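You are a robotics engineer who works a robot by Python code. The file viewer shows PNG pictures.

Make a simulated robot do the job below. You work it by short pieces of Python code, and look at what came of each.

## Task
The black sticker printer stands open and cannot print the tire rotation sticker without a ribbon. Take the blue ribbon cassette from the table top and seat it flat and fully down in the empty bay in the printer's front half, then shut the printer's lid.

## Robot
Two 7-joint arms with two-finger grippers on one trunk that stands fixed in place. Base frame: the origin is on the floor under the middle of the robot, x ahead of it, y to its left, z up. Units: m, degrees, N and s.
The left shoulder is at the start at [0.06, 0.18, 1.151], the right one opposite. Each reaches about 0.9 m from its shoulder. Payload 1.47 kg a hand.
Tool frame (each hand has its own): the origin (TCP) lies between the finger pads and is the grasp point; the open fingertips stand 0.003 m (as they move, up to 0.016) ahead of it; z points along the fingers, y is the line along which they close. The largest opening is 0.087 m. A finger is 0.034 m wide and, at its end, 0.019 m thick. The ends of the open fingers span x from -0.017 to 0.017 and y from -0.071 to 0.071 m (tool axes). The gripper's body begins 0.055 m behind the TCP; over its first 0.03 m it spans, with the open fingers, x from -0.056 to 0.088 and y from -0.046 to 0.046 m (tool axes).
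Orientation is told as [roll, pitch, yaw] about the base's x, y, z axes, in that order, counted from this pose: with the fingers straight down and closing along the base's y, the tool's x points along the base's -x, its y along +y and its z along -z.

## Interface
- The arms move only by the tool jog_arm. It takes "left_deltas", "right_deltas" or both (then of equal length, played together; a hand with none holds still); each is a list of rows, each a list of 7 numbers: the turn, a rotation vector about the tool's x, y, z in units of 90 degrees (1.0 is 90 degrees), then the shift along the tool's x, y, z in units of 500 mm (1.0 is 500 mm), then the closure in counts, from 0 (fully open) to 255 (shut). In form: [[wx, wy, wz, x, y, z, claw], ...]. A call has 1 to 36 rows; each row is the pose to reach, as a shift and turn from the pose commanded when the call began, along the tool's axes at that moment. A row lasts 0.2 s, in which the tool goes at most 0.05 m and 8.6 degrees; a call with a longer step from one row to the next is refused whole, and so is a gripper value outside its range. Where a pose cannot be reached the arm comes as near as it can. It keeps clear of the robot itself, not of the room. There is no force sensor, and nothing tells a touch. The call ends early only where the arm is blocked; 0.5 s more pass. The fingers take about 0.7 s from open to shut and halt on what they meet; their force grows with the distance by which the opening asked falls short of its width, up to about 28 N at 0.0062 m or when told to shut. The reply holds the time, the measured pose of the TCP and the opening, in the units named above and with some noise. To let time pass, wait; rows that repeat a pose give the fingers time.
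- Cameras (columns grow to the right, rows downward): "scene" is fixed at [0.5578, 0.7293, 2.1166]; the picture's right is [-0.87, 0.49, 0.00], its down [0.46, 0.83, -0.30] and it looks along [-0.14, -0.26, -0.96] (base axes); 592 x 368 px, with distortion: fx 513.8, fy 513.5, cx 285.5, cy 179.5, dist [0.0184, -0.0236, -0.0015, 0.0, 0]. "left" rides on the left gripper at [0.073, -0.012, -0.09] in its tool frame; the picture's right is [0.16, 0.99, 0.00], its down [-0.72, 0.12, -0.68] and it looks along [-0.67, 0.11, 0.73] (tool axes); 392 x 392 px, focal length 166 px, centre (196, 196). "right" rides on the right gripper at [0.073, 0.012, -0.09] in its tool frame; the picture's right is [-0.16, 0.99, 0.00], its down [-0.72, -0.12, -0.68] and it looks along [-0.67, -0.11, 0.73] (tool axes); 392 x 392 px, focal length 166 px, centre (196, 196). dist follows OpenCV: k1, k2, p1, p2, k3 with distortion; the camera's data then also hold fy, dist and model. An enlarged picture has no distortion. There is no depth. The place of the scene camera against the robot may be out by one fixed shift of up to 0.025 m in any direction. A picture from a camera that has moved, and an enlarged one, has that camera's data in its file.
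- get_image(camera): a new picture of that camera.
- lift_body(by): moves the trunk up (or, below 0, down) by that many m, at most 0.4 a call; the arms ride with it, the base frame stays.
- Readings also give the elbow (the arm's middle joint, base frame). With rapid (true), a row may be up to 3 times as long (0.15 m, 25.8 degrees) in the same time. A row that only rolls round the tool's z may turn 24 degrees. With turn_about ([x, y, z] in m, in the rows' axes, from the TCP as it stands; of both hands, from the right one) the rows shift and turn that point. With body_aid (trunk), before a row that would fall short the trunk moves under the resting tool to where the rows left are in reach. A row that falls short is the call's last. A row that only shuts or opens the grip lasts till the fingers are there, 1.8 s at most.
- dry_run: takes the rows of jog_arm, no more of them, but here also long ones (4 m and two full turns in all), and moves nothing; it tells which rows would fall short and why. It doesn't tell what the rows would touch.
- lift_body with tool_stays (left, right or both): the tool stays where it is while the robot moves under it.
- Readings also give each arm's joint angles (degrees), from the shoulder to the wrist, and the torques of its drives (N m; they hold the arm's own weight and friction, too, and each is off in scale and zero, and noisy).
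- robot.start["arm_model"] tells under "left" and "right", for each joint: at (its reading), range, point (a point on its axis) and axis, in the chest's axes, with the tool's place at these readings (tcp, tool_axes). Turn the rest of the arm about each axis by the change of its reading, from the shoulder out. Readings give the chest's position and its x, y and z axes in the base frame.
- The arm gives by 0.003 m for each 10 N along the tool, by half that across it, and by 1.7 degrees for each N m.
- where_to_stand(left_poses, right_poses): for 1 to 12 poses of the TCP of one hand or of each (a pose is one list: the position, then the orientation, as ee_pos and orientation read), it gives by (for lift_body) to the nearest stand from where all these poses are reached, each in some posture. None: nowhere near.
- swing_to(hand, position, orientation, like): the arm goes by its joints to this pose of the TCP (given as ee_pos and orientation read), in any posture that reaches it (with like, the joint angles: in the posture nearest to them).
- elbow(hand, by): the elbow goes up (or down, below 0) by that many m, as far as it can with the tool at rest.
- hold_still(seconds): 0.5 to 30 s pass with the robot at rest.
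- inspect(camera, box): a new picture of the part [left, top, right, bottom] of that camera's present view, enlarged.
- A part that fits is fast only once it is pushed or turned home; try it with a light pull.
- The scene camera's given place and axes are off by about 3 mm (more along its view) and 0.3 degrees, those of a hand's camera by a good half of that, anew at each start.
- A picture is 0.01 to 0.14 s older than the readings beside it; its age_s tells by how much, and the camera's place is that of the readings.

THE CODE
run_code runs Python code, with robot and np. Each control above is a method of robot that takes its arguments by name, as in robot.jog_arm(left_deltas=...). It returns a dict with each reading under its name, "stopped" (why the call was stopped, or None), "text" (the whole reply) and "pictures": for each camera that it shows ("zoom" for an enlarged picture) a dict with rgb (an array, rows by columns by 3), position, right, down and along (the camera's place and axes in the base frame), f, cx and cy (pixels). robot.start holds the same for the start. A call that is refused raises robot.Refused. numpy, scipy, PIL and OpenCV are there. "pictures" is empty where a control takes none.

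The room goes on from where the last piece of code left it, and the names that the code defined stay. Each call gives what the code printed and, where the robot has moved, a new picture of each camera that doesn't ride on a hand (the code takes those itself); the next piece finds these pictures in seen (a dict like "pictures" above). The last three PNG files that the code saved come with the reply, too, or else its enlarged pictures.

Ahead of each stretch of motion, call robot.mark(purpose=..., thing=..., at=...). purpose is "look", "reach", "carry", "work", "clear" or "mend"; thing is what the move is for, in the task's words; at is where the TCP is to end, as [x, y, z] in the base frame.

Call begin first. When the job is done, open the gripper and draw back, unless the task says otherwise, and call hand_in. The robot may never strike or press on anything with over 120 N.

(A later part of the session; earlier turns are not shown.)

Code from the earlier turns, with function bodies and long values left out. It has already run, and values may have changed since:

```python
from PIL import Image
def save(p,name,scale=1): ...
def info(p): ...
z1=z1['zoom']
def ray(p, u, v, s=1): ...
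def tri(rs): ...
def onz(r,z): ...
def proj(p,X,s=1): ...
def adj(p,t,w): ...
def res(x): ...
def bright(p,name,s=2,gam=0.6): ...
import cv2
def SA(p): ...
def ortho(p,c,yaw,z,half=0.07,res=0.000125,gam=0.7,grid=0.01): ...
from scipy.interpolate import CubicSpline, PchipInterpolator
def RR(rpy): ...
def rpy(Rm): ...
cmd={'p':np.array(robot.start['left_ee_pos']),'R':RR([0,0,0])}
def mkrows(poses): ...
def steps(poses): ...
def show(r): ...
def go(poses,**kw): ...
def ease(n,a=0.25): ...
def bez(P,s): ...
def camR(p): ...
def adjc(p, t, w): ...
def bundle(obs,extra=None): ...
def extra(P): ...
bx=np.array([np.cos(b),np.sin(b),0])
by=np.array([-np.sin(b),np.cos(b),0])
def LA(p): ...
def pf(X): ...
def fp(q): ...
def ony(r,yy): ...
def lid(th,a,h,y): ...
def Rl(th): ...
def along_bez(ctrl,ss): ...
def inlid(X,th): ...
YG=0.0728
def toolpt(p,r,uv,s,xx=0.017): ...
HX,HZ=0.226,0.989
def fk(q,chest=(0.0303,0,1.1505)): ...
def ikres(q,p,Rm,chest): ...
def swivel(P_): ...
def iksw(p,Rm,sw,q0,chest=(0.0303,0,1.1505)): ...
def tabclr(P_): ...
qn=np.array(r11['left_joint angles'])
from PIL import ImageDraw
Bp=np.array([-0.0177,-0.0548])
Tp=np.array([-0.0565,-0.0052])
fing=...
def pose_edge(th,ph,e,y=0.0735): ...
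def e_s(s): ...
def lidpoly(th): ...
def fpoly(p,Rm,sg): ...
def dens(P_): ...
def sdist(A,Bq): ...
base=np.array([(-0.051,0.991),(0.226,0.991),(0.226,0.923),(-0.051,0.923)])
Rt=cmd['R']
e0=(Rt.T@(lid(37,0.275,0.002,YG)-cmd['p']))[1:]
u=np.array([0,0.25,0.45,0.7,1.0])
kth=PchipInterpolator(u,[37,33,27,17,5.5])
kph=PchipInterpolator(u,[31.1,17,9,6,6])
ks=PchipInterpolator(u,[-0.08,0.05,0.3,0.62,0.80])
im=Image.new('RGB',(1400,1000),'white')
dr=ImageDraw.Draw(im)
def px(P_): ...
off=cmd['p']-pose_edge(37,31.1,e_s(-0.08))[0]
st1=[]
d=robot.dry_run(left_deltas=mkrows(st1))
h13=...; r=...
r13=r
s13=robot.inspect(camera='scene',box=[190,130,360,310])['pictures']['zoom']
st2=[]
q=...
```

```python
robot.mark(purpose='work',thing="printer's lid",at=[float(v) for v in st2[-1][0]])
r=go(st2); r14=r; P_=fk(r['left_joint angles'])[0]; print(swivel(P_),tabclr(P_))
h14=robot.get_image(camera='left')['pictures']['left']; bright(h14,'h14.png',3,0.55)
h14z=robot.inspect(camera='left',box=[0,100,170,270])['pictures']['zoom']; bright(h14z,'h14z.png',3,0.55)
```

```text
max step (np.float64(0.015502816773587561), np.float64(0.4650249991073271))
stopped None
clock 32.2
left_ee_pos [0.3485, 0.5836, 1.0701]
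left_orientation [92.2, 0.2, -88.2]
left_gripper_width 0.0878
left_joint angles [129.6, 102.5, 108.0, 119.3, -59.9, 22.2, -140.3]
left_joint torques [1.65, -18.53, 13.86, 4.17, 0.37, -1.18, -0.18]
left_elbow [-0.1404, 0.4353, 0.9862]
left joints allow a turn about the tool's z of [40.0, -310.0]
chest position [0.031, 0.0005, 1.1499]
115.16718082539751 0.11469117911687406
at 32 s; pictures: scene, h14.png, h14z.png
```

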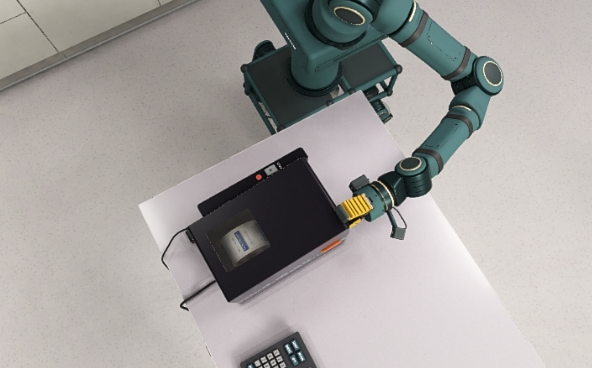

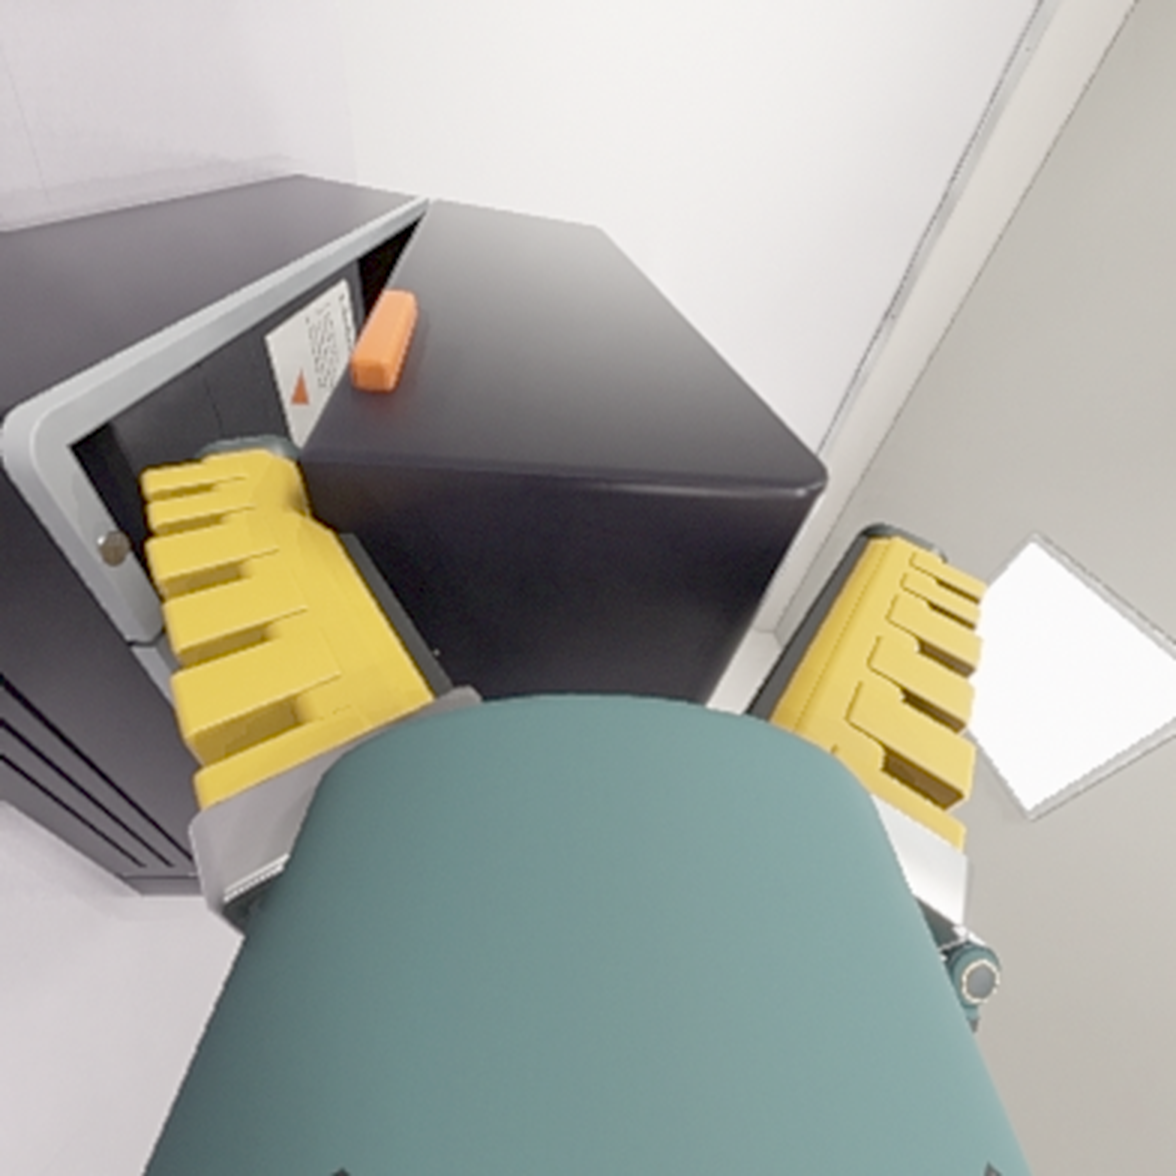

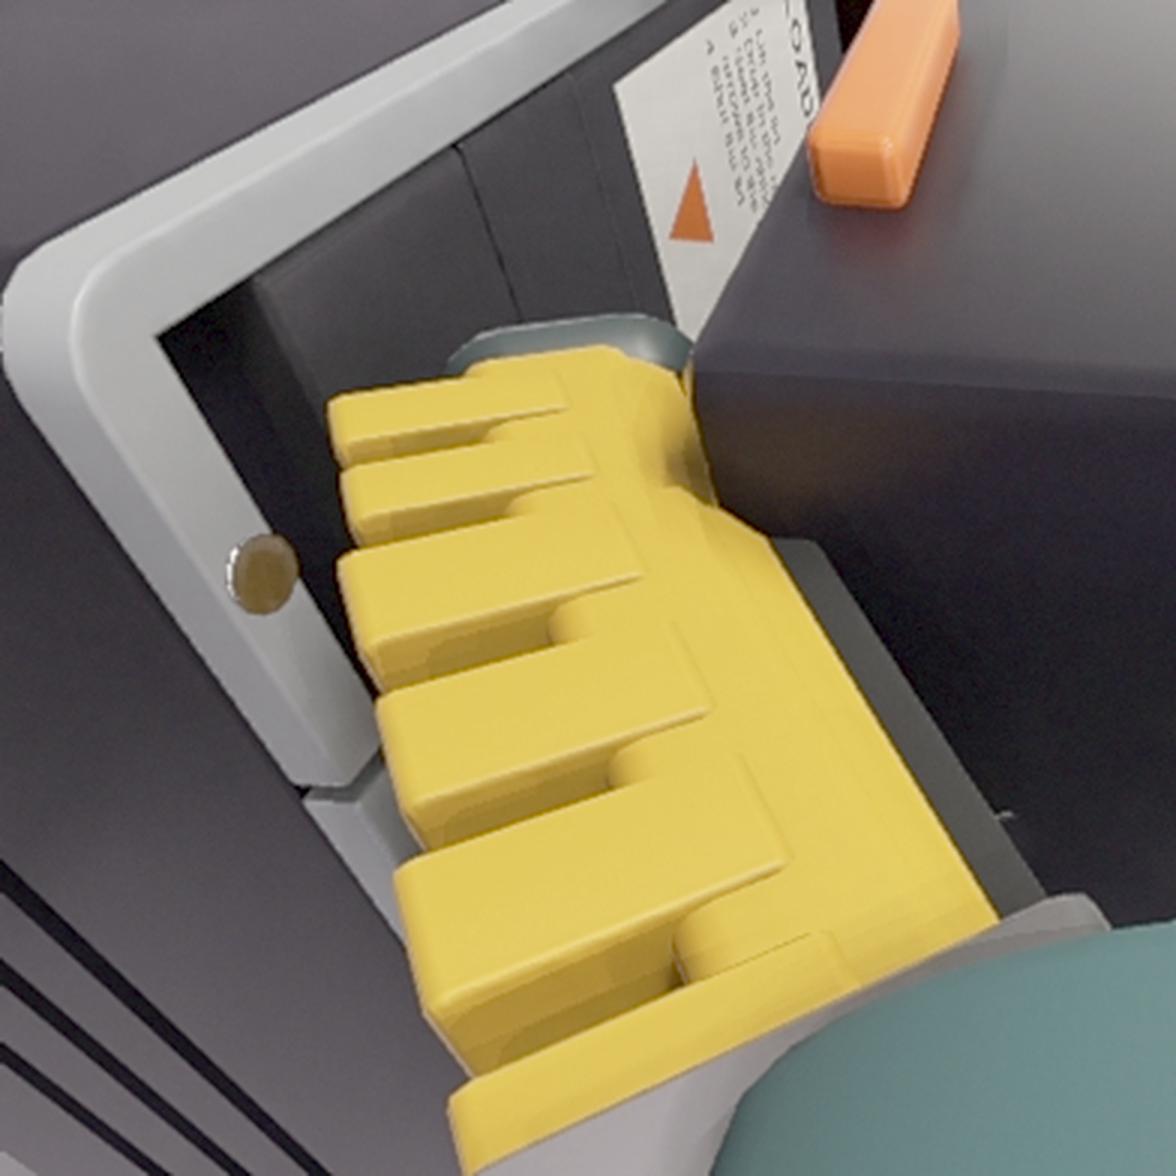

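```python
Rt=RR(r14['left_orientation']);pt=np.array(r14['left_ee_pos']); print('tcp',pf(pt),pf(cmd['p']))
print('mag',ony(ray(LA(h14z),262,573,3),0.080))
print('base corner',ony(ray(LA(h14z),85,290,3),0.101), 'inner',ony(ray(LA(h14z),158,337,3),0.097))
print('lid corner',ony(ray(LA(h14z),697,360,3),0.099))
for uv in [(330,402),(343,470),(338,558),(378,700),(450,362),(640,315)]:
    X=toolpt(h14z,r14,uv,3); print(uv,X,pf(pt+Rt@X))
```

```text
tcp [-0.0308  0.0721  1.0701] [-0.0312  0.0735  1.0686]
mag [-0.0517  0.08    0.9912]
base corner [-0.0517  0.101   0.9913] inner [-0.0496  0.097   0.9917]
lid corner [-0.0484  0.099   1.0229]
(330, 402) [ 0.017  -0.0748 -0.0156] [-0.0436  0.0893  0.9948]
(343, 470) [ 0.017  -0.0696 -0.0229] [-0.0511  0.0893  0.9998]
(338, 558) [ 0.017  -0.0648 -0.0314] [-0.0598  0.0893  1.0042]
(378, 700) [ 0.017  -0.0561 -0.0424] [-0.071   0.0892  1.0124]
(450, 362) [ 0.017  -0.0707 -0.0086] [-0.0367  0.0894  0.9991]
(640, 315) [ 0.017  -0.0618  0.002 ] [-0.0265  0.0894  1.0084]
at 32 s; pictures: none, as the robot has not moved
```

```python
p0=cmd['p'].copy(); Rm=cmd['R']
wp=[(-0.003,-0.0005),(-0.0075,-0.001),(-0.012,-0.002),(-0.016,-0.0048),(-0.020,-0.008),(-0.024,-0.0115),(-0.030,-0.0125),(-0.036,-0.0115)]
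st3=[(p0+bx*dx+np.array([0,0,dz]),Rm,0) for dx,dz in wp]
d=robot.dry_run(left_deltas=mkrows(st3)); print(d['text'])
q=np.array(r14['left_joint angles'])
for sw in (115,120,125,130,135):
    q,c=iksw(st3[-2][0],Rm,sw,q); print(sw,q.round(0),tabclr(fk(q)[0]))
```

```text
every row is in reach
115 [ 134.  105.  107.  120.  -53.   25. -148.] 0.11085775200243543
120 [ 133.  109.  110.  120.  -60.   29. -143.] 0.1047120613749078
125 [ 131.  112.  114.  120.  -66.   33. -139.] 0.09784242186206908
130 [ 129.  116.  117.  120.  -70.   37. -136.] 0.0901808095582618
135 [ 127.  120.  121.  120.  -74.   42. -134.] 0.0819562922414173
at 32 s; pictures: scene
```

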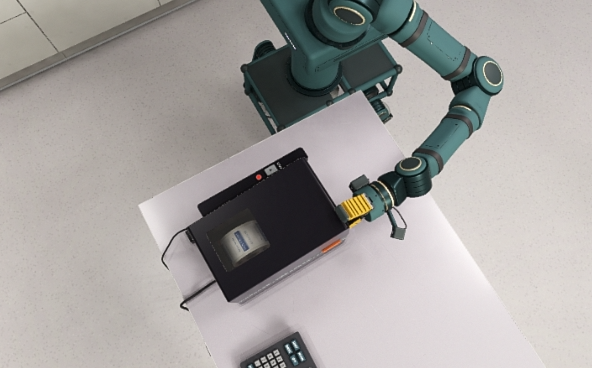

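```python
robot.mark(purpose='work',thing="printer's lid",at=[float(v) for v in st3[-1][0]])
r=go(st3); r15=r; P_=fk(r['left_joint angles'])[0]; print(swivel(P_),tabclr(P_))
h15=robot.get_image(camera='left')['pictures']['left']; bright(h15,'h15.png',3,0.55)
h15z=robot.inspect(camera='left',box=[20,50,220,250])['pictures']['zoom']; bright(h15z,'h15z.png',3,0.55)
s15=robot.inspect(camera='scene',box=[180,135,370,315])['pictures']['zoom']; bright(s15,'s15.png',3,0.6)
```

```text
max step (np.float64(0.0060827625302982335), np.float64(0.0))
stopped None
clock 34.2
left_ee_pos [0.3129, 0.5819, 1.0575]
left_orientation [92.2, 0.2, -88.2]
left_gripper_width 0.0872
left_joint angles [129.5, 117.0, 118.2, 120.3, -70.5, 38.2, -135.8]
left_joint torques [1.76, -15.91, 10.75, 4.2, 0.31, -0.98, -0.18]
left_elbow [-0.1258, 0.3895, 0.9159]
left joints allow a turn about the tool's z of [30.0, -300.0]
chest position [0.0309, 0.0002, 1.1501]
130.8012811310192 0.09256339948417527
at 34 s; pictures: scene, h15.png, h15z.png, s15.png
```

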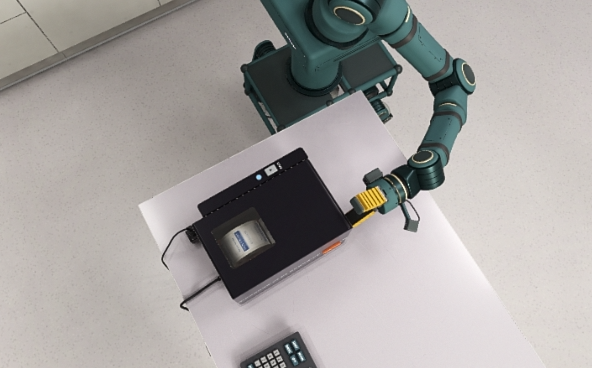

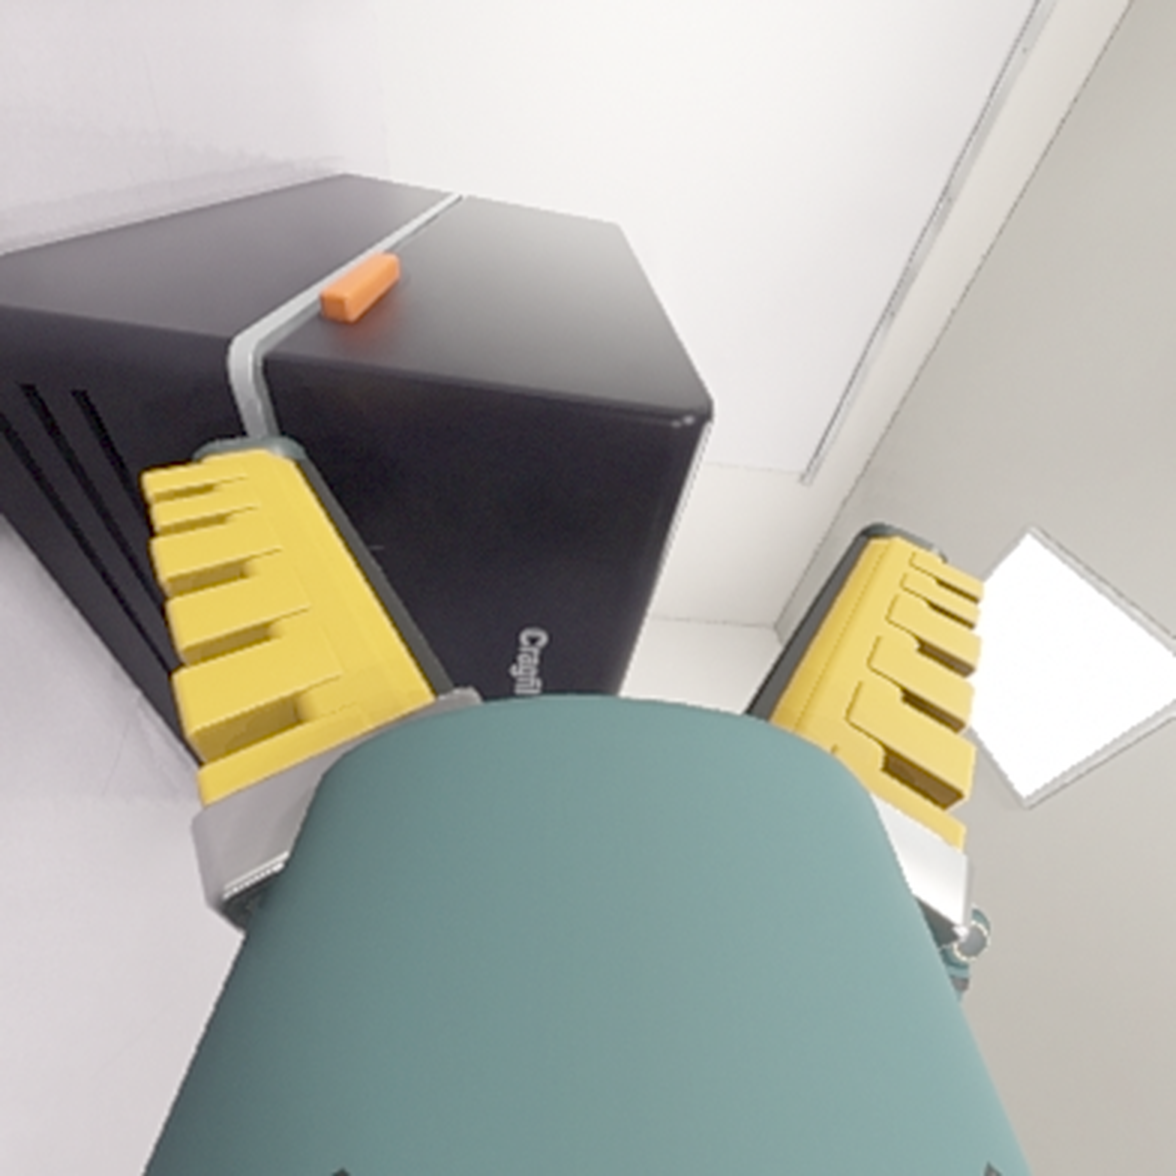

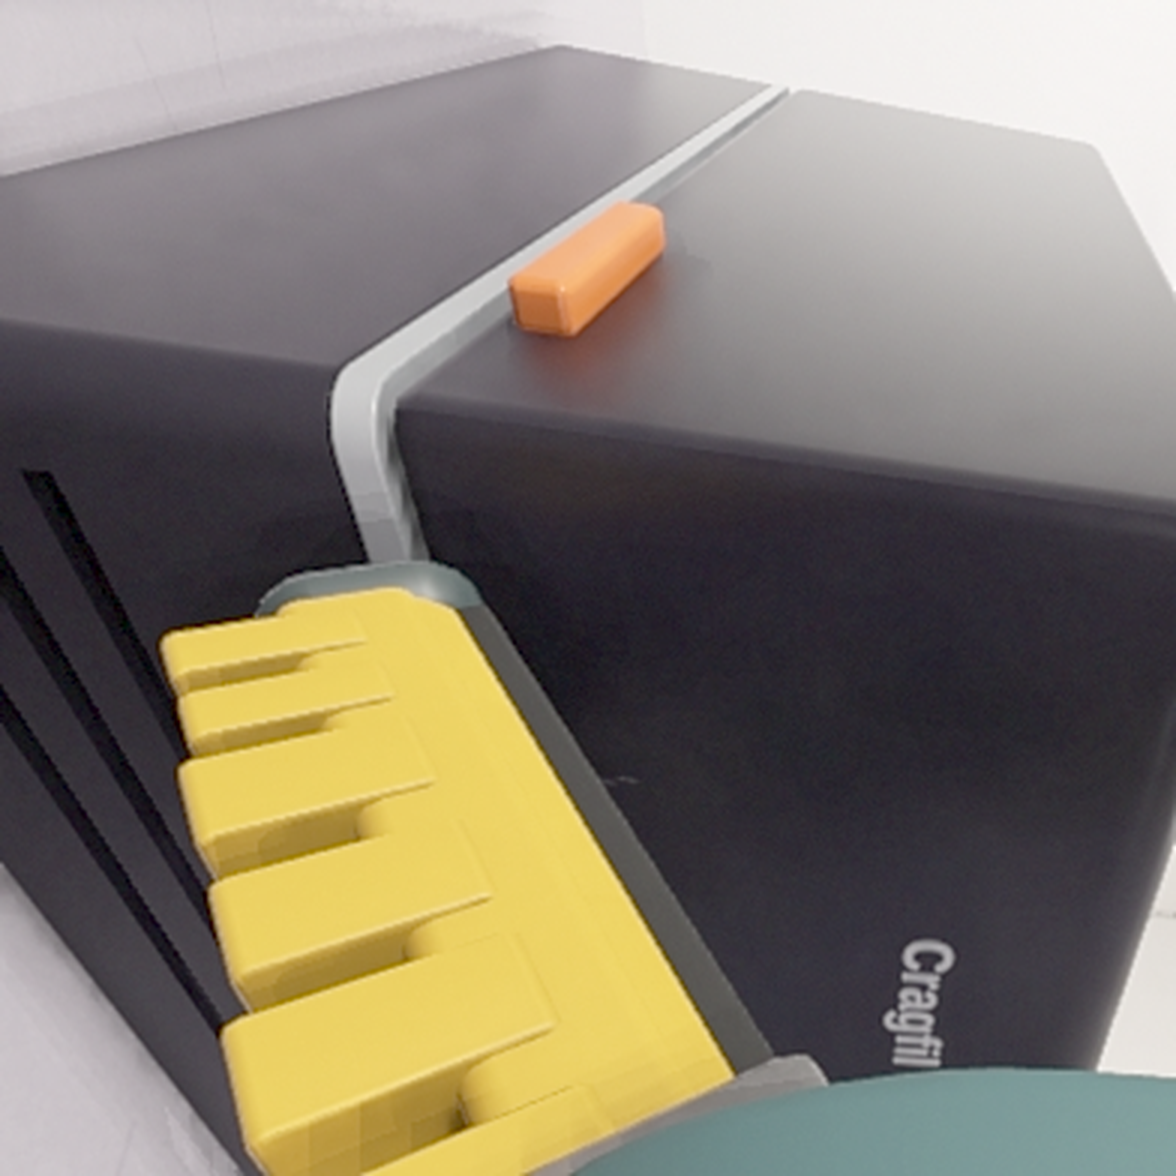

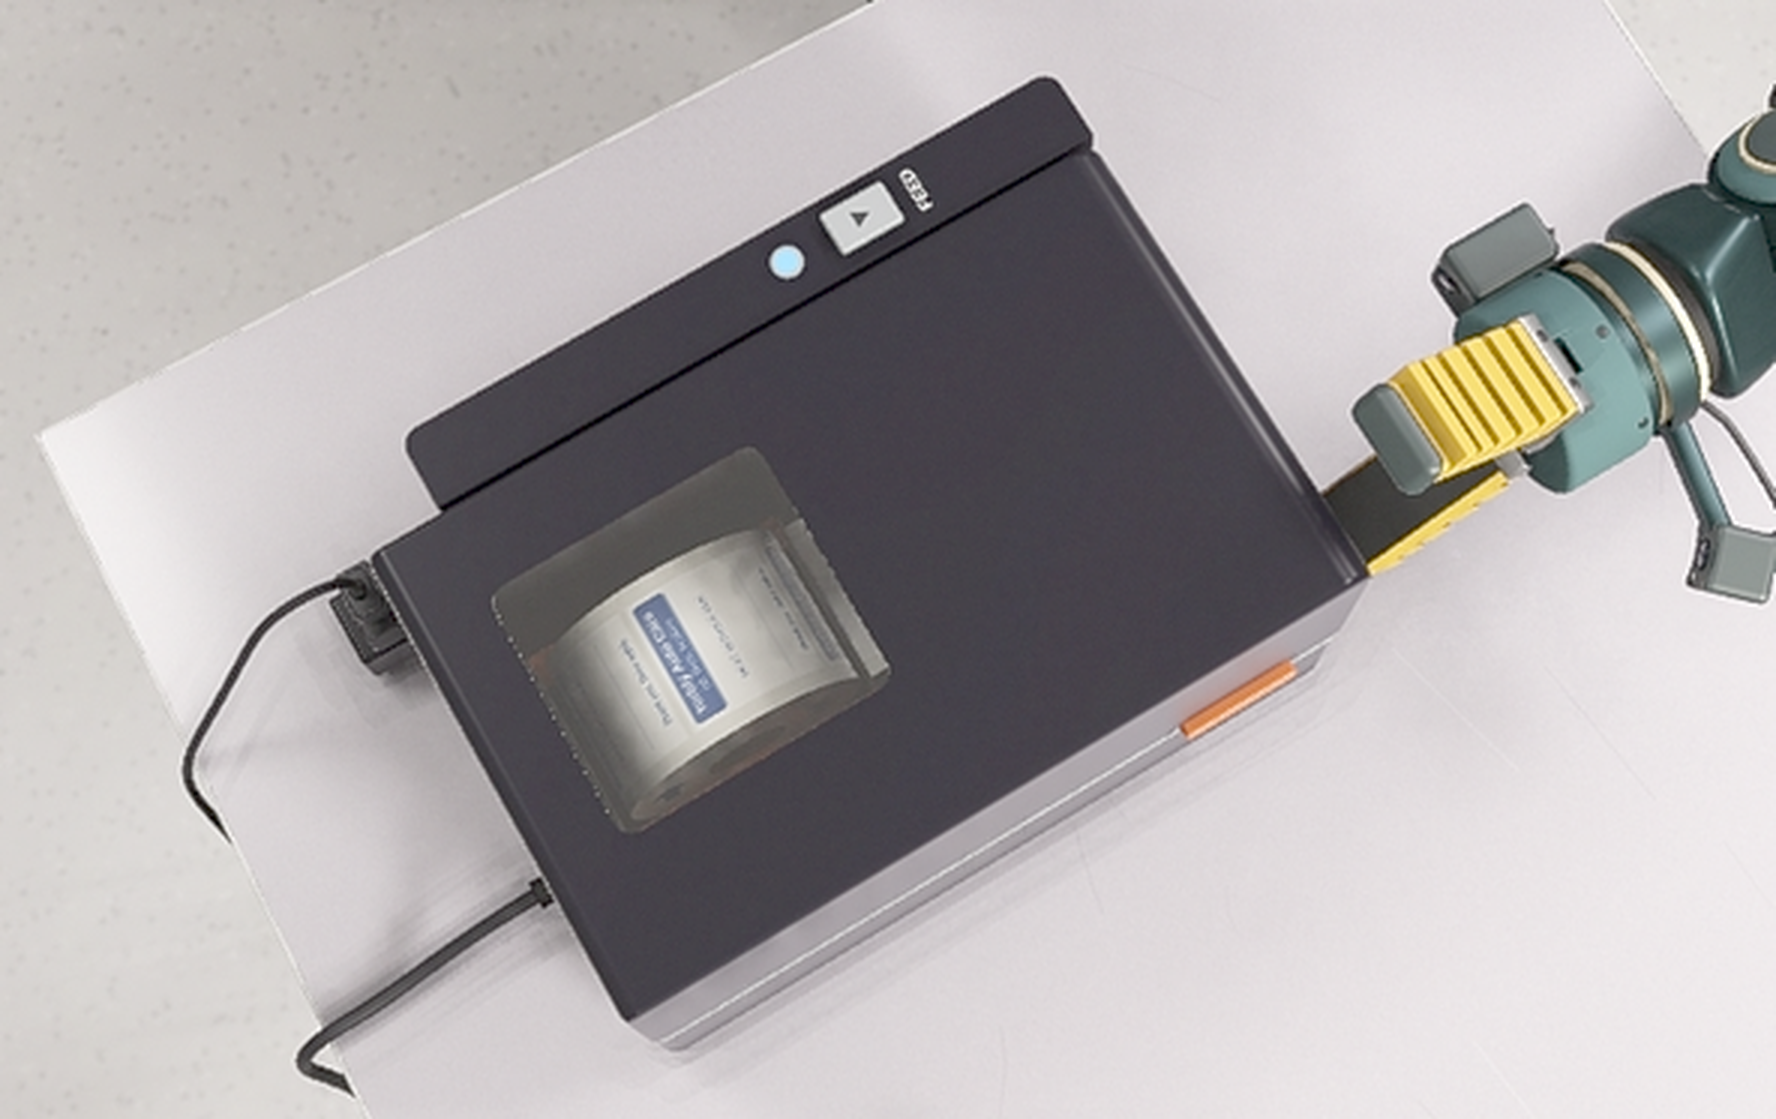

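```python
p0=cmd['p'].copy()
ret=[]
for s in ease(9,0.35):
    p=p0+bx*(-0.03*s)+by*(0.06*s)+np.array([0,0,0.14*s]); ret.append((p,Rl(88+32*s),0))
cl=[min(sdist(fpoly(p,Rm,sg),lidpoly(0)) for sg in(1,-1)) for p,Rm,_ in ret]; print(np.round(cl,1))
q=np.array(r15['left_joint angles']); tc=[]
for p,Rm,_ in ret:
    q,c=iksw(p,Rm,135,q); tc.append(tabclr(fk(q)[0])); print(q.round(0),round(tc[-1],3))
d=robot.dry_run(left_deltas=mkrows(ret)); print(d['text'])
if 'every row' in d['text'] and min(cl)>8 and min(tc)>0.075:
    robot.mark(purpose='clear',thing="printer's lid",at=[float(v) for v in ret[-1][0]])
    r=go(ret)
    h16=robot.get_image(camera='left')['pictures']['left']; bright(h16,'h16.png',3,0.55)
    s16=robot.inspect(camera='scene',box=[130,110,460,368])['pictures']['zoom']; bright(s16,'s16.png',2,0.7)
```

```text
[14.3 20.9 30.1 39.9 49.6 63.3 80.4 94.2 99.4]
[ 127.  119.  123.  120.  -75.   43. -132.] 0.092
[ 126.  117.  126.  120.  -77.   47. -127.] 0.11
[ 124.  113.  129.  119.  -80.   51. -121.] 0.132
[ 123.  109.  133.  118.  -81.   57. -116.] 0.155
[ 121.  105.  137.  115.  -81.   63. -112.] 0.175
[ 120.  100.  139.  113.  -81.   69. -110.] 0.186
[ 118.   96.  142.  109.  -81.   74. -108.] 0.194
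[ 117.   93.  143.  107.  -81.   78. -107.] 0.201
[ 117.   91.  144.  106.  -81.   79. -107.] 0.203
every row is in reach
max step (np.float64(0.0231334555665892), np.float64(4.768501982325606))
stopped None
clock 36.3
left_ee_pos [0.2809, 0.6426, 1.1989]
left_orientation [59.8, -0.1, -88.5]
left_gripper_width 0.0872
left_joint angles [129.0, 79.8, 130.4, 105.6, -66.1, 62.1, -112.1]
left_joint torques [2.11, -20.53, 13.33, -0.68, 0.23, -1.18, -0.09]
left_elbow [-0.1426, 0.4853, 1.1337]
left joints allow a turn about the tool's z of [60.0, -280.0]
chest position [0.0308, 0.0005, 1.1508]
at 36 s; pictures: scene, h16.png, s16.png
```

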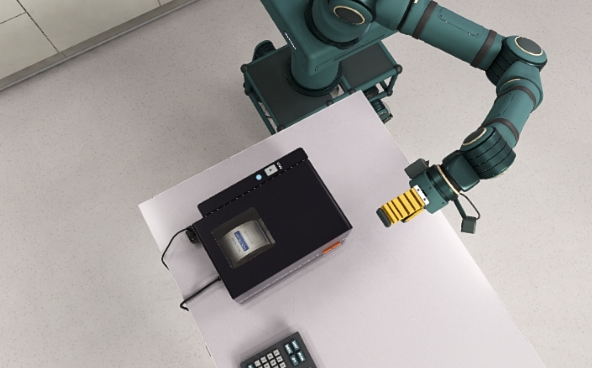

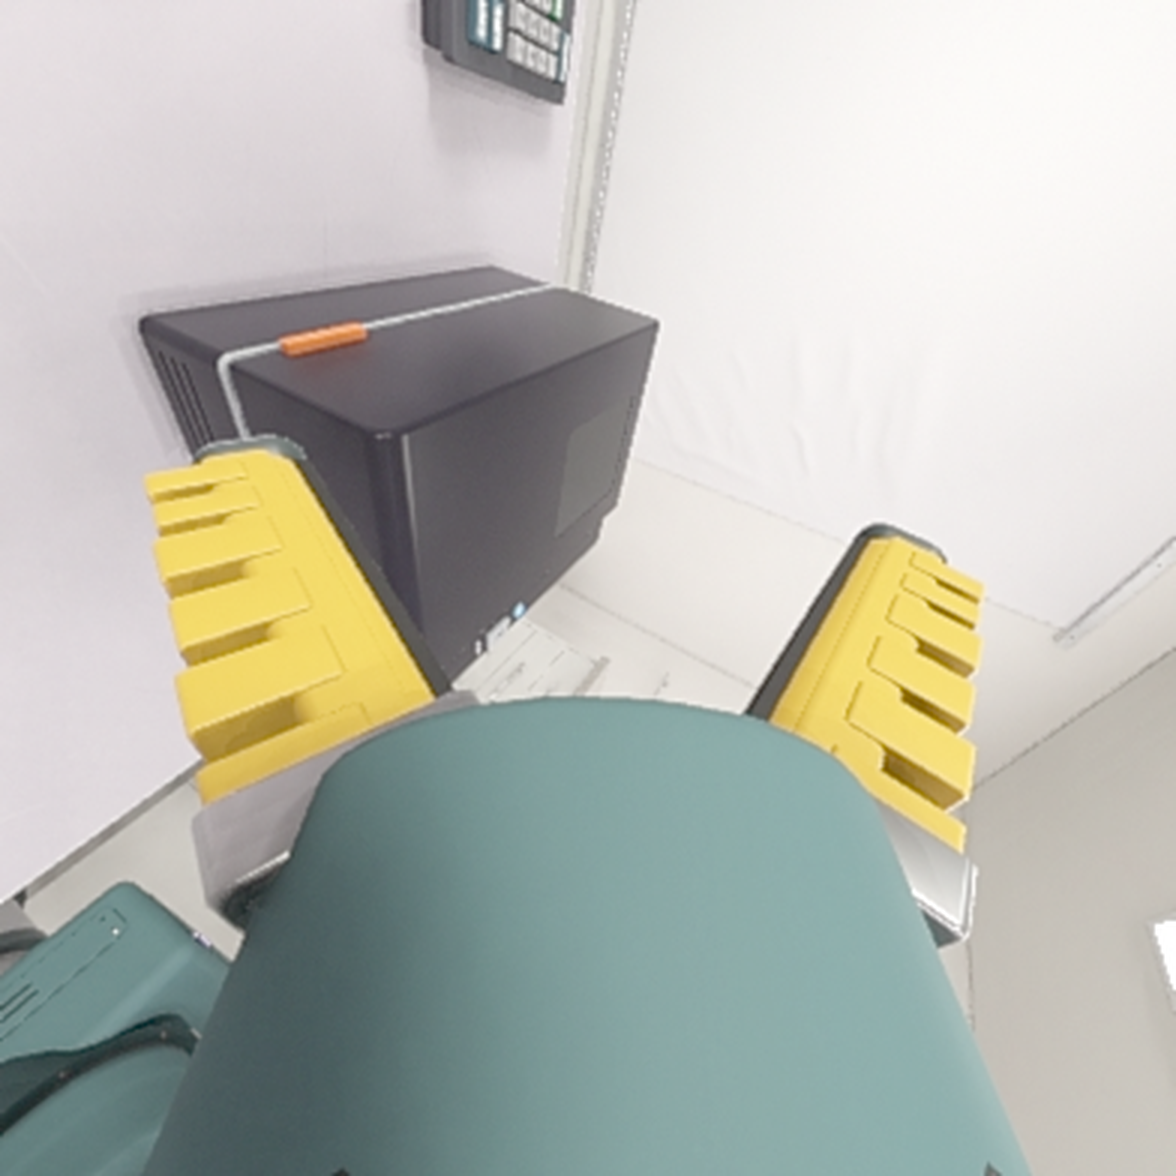

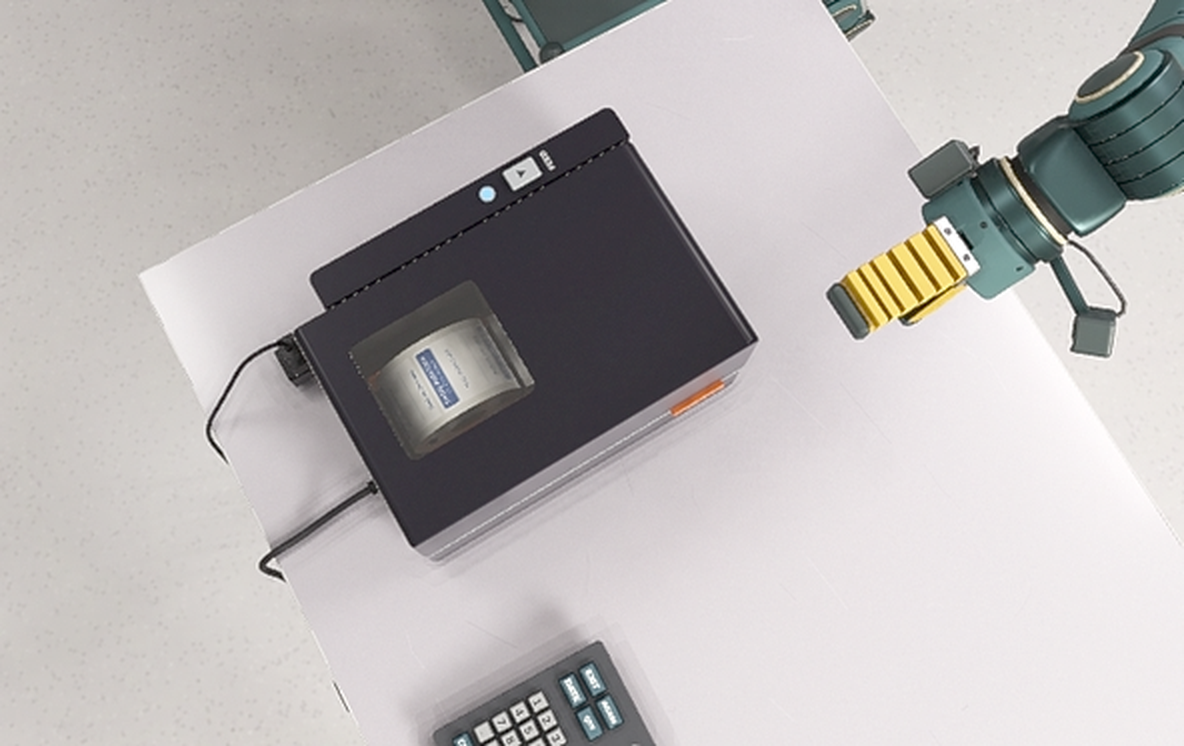

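Request:
hand_in()

```text
Handed in.
```

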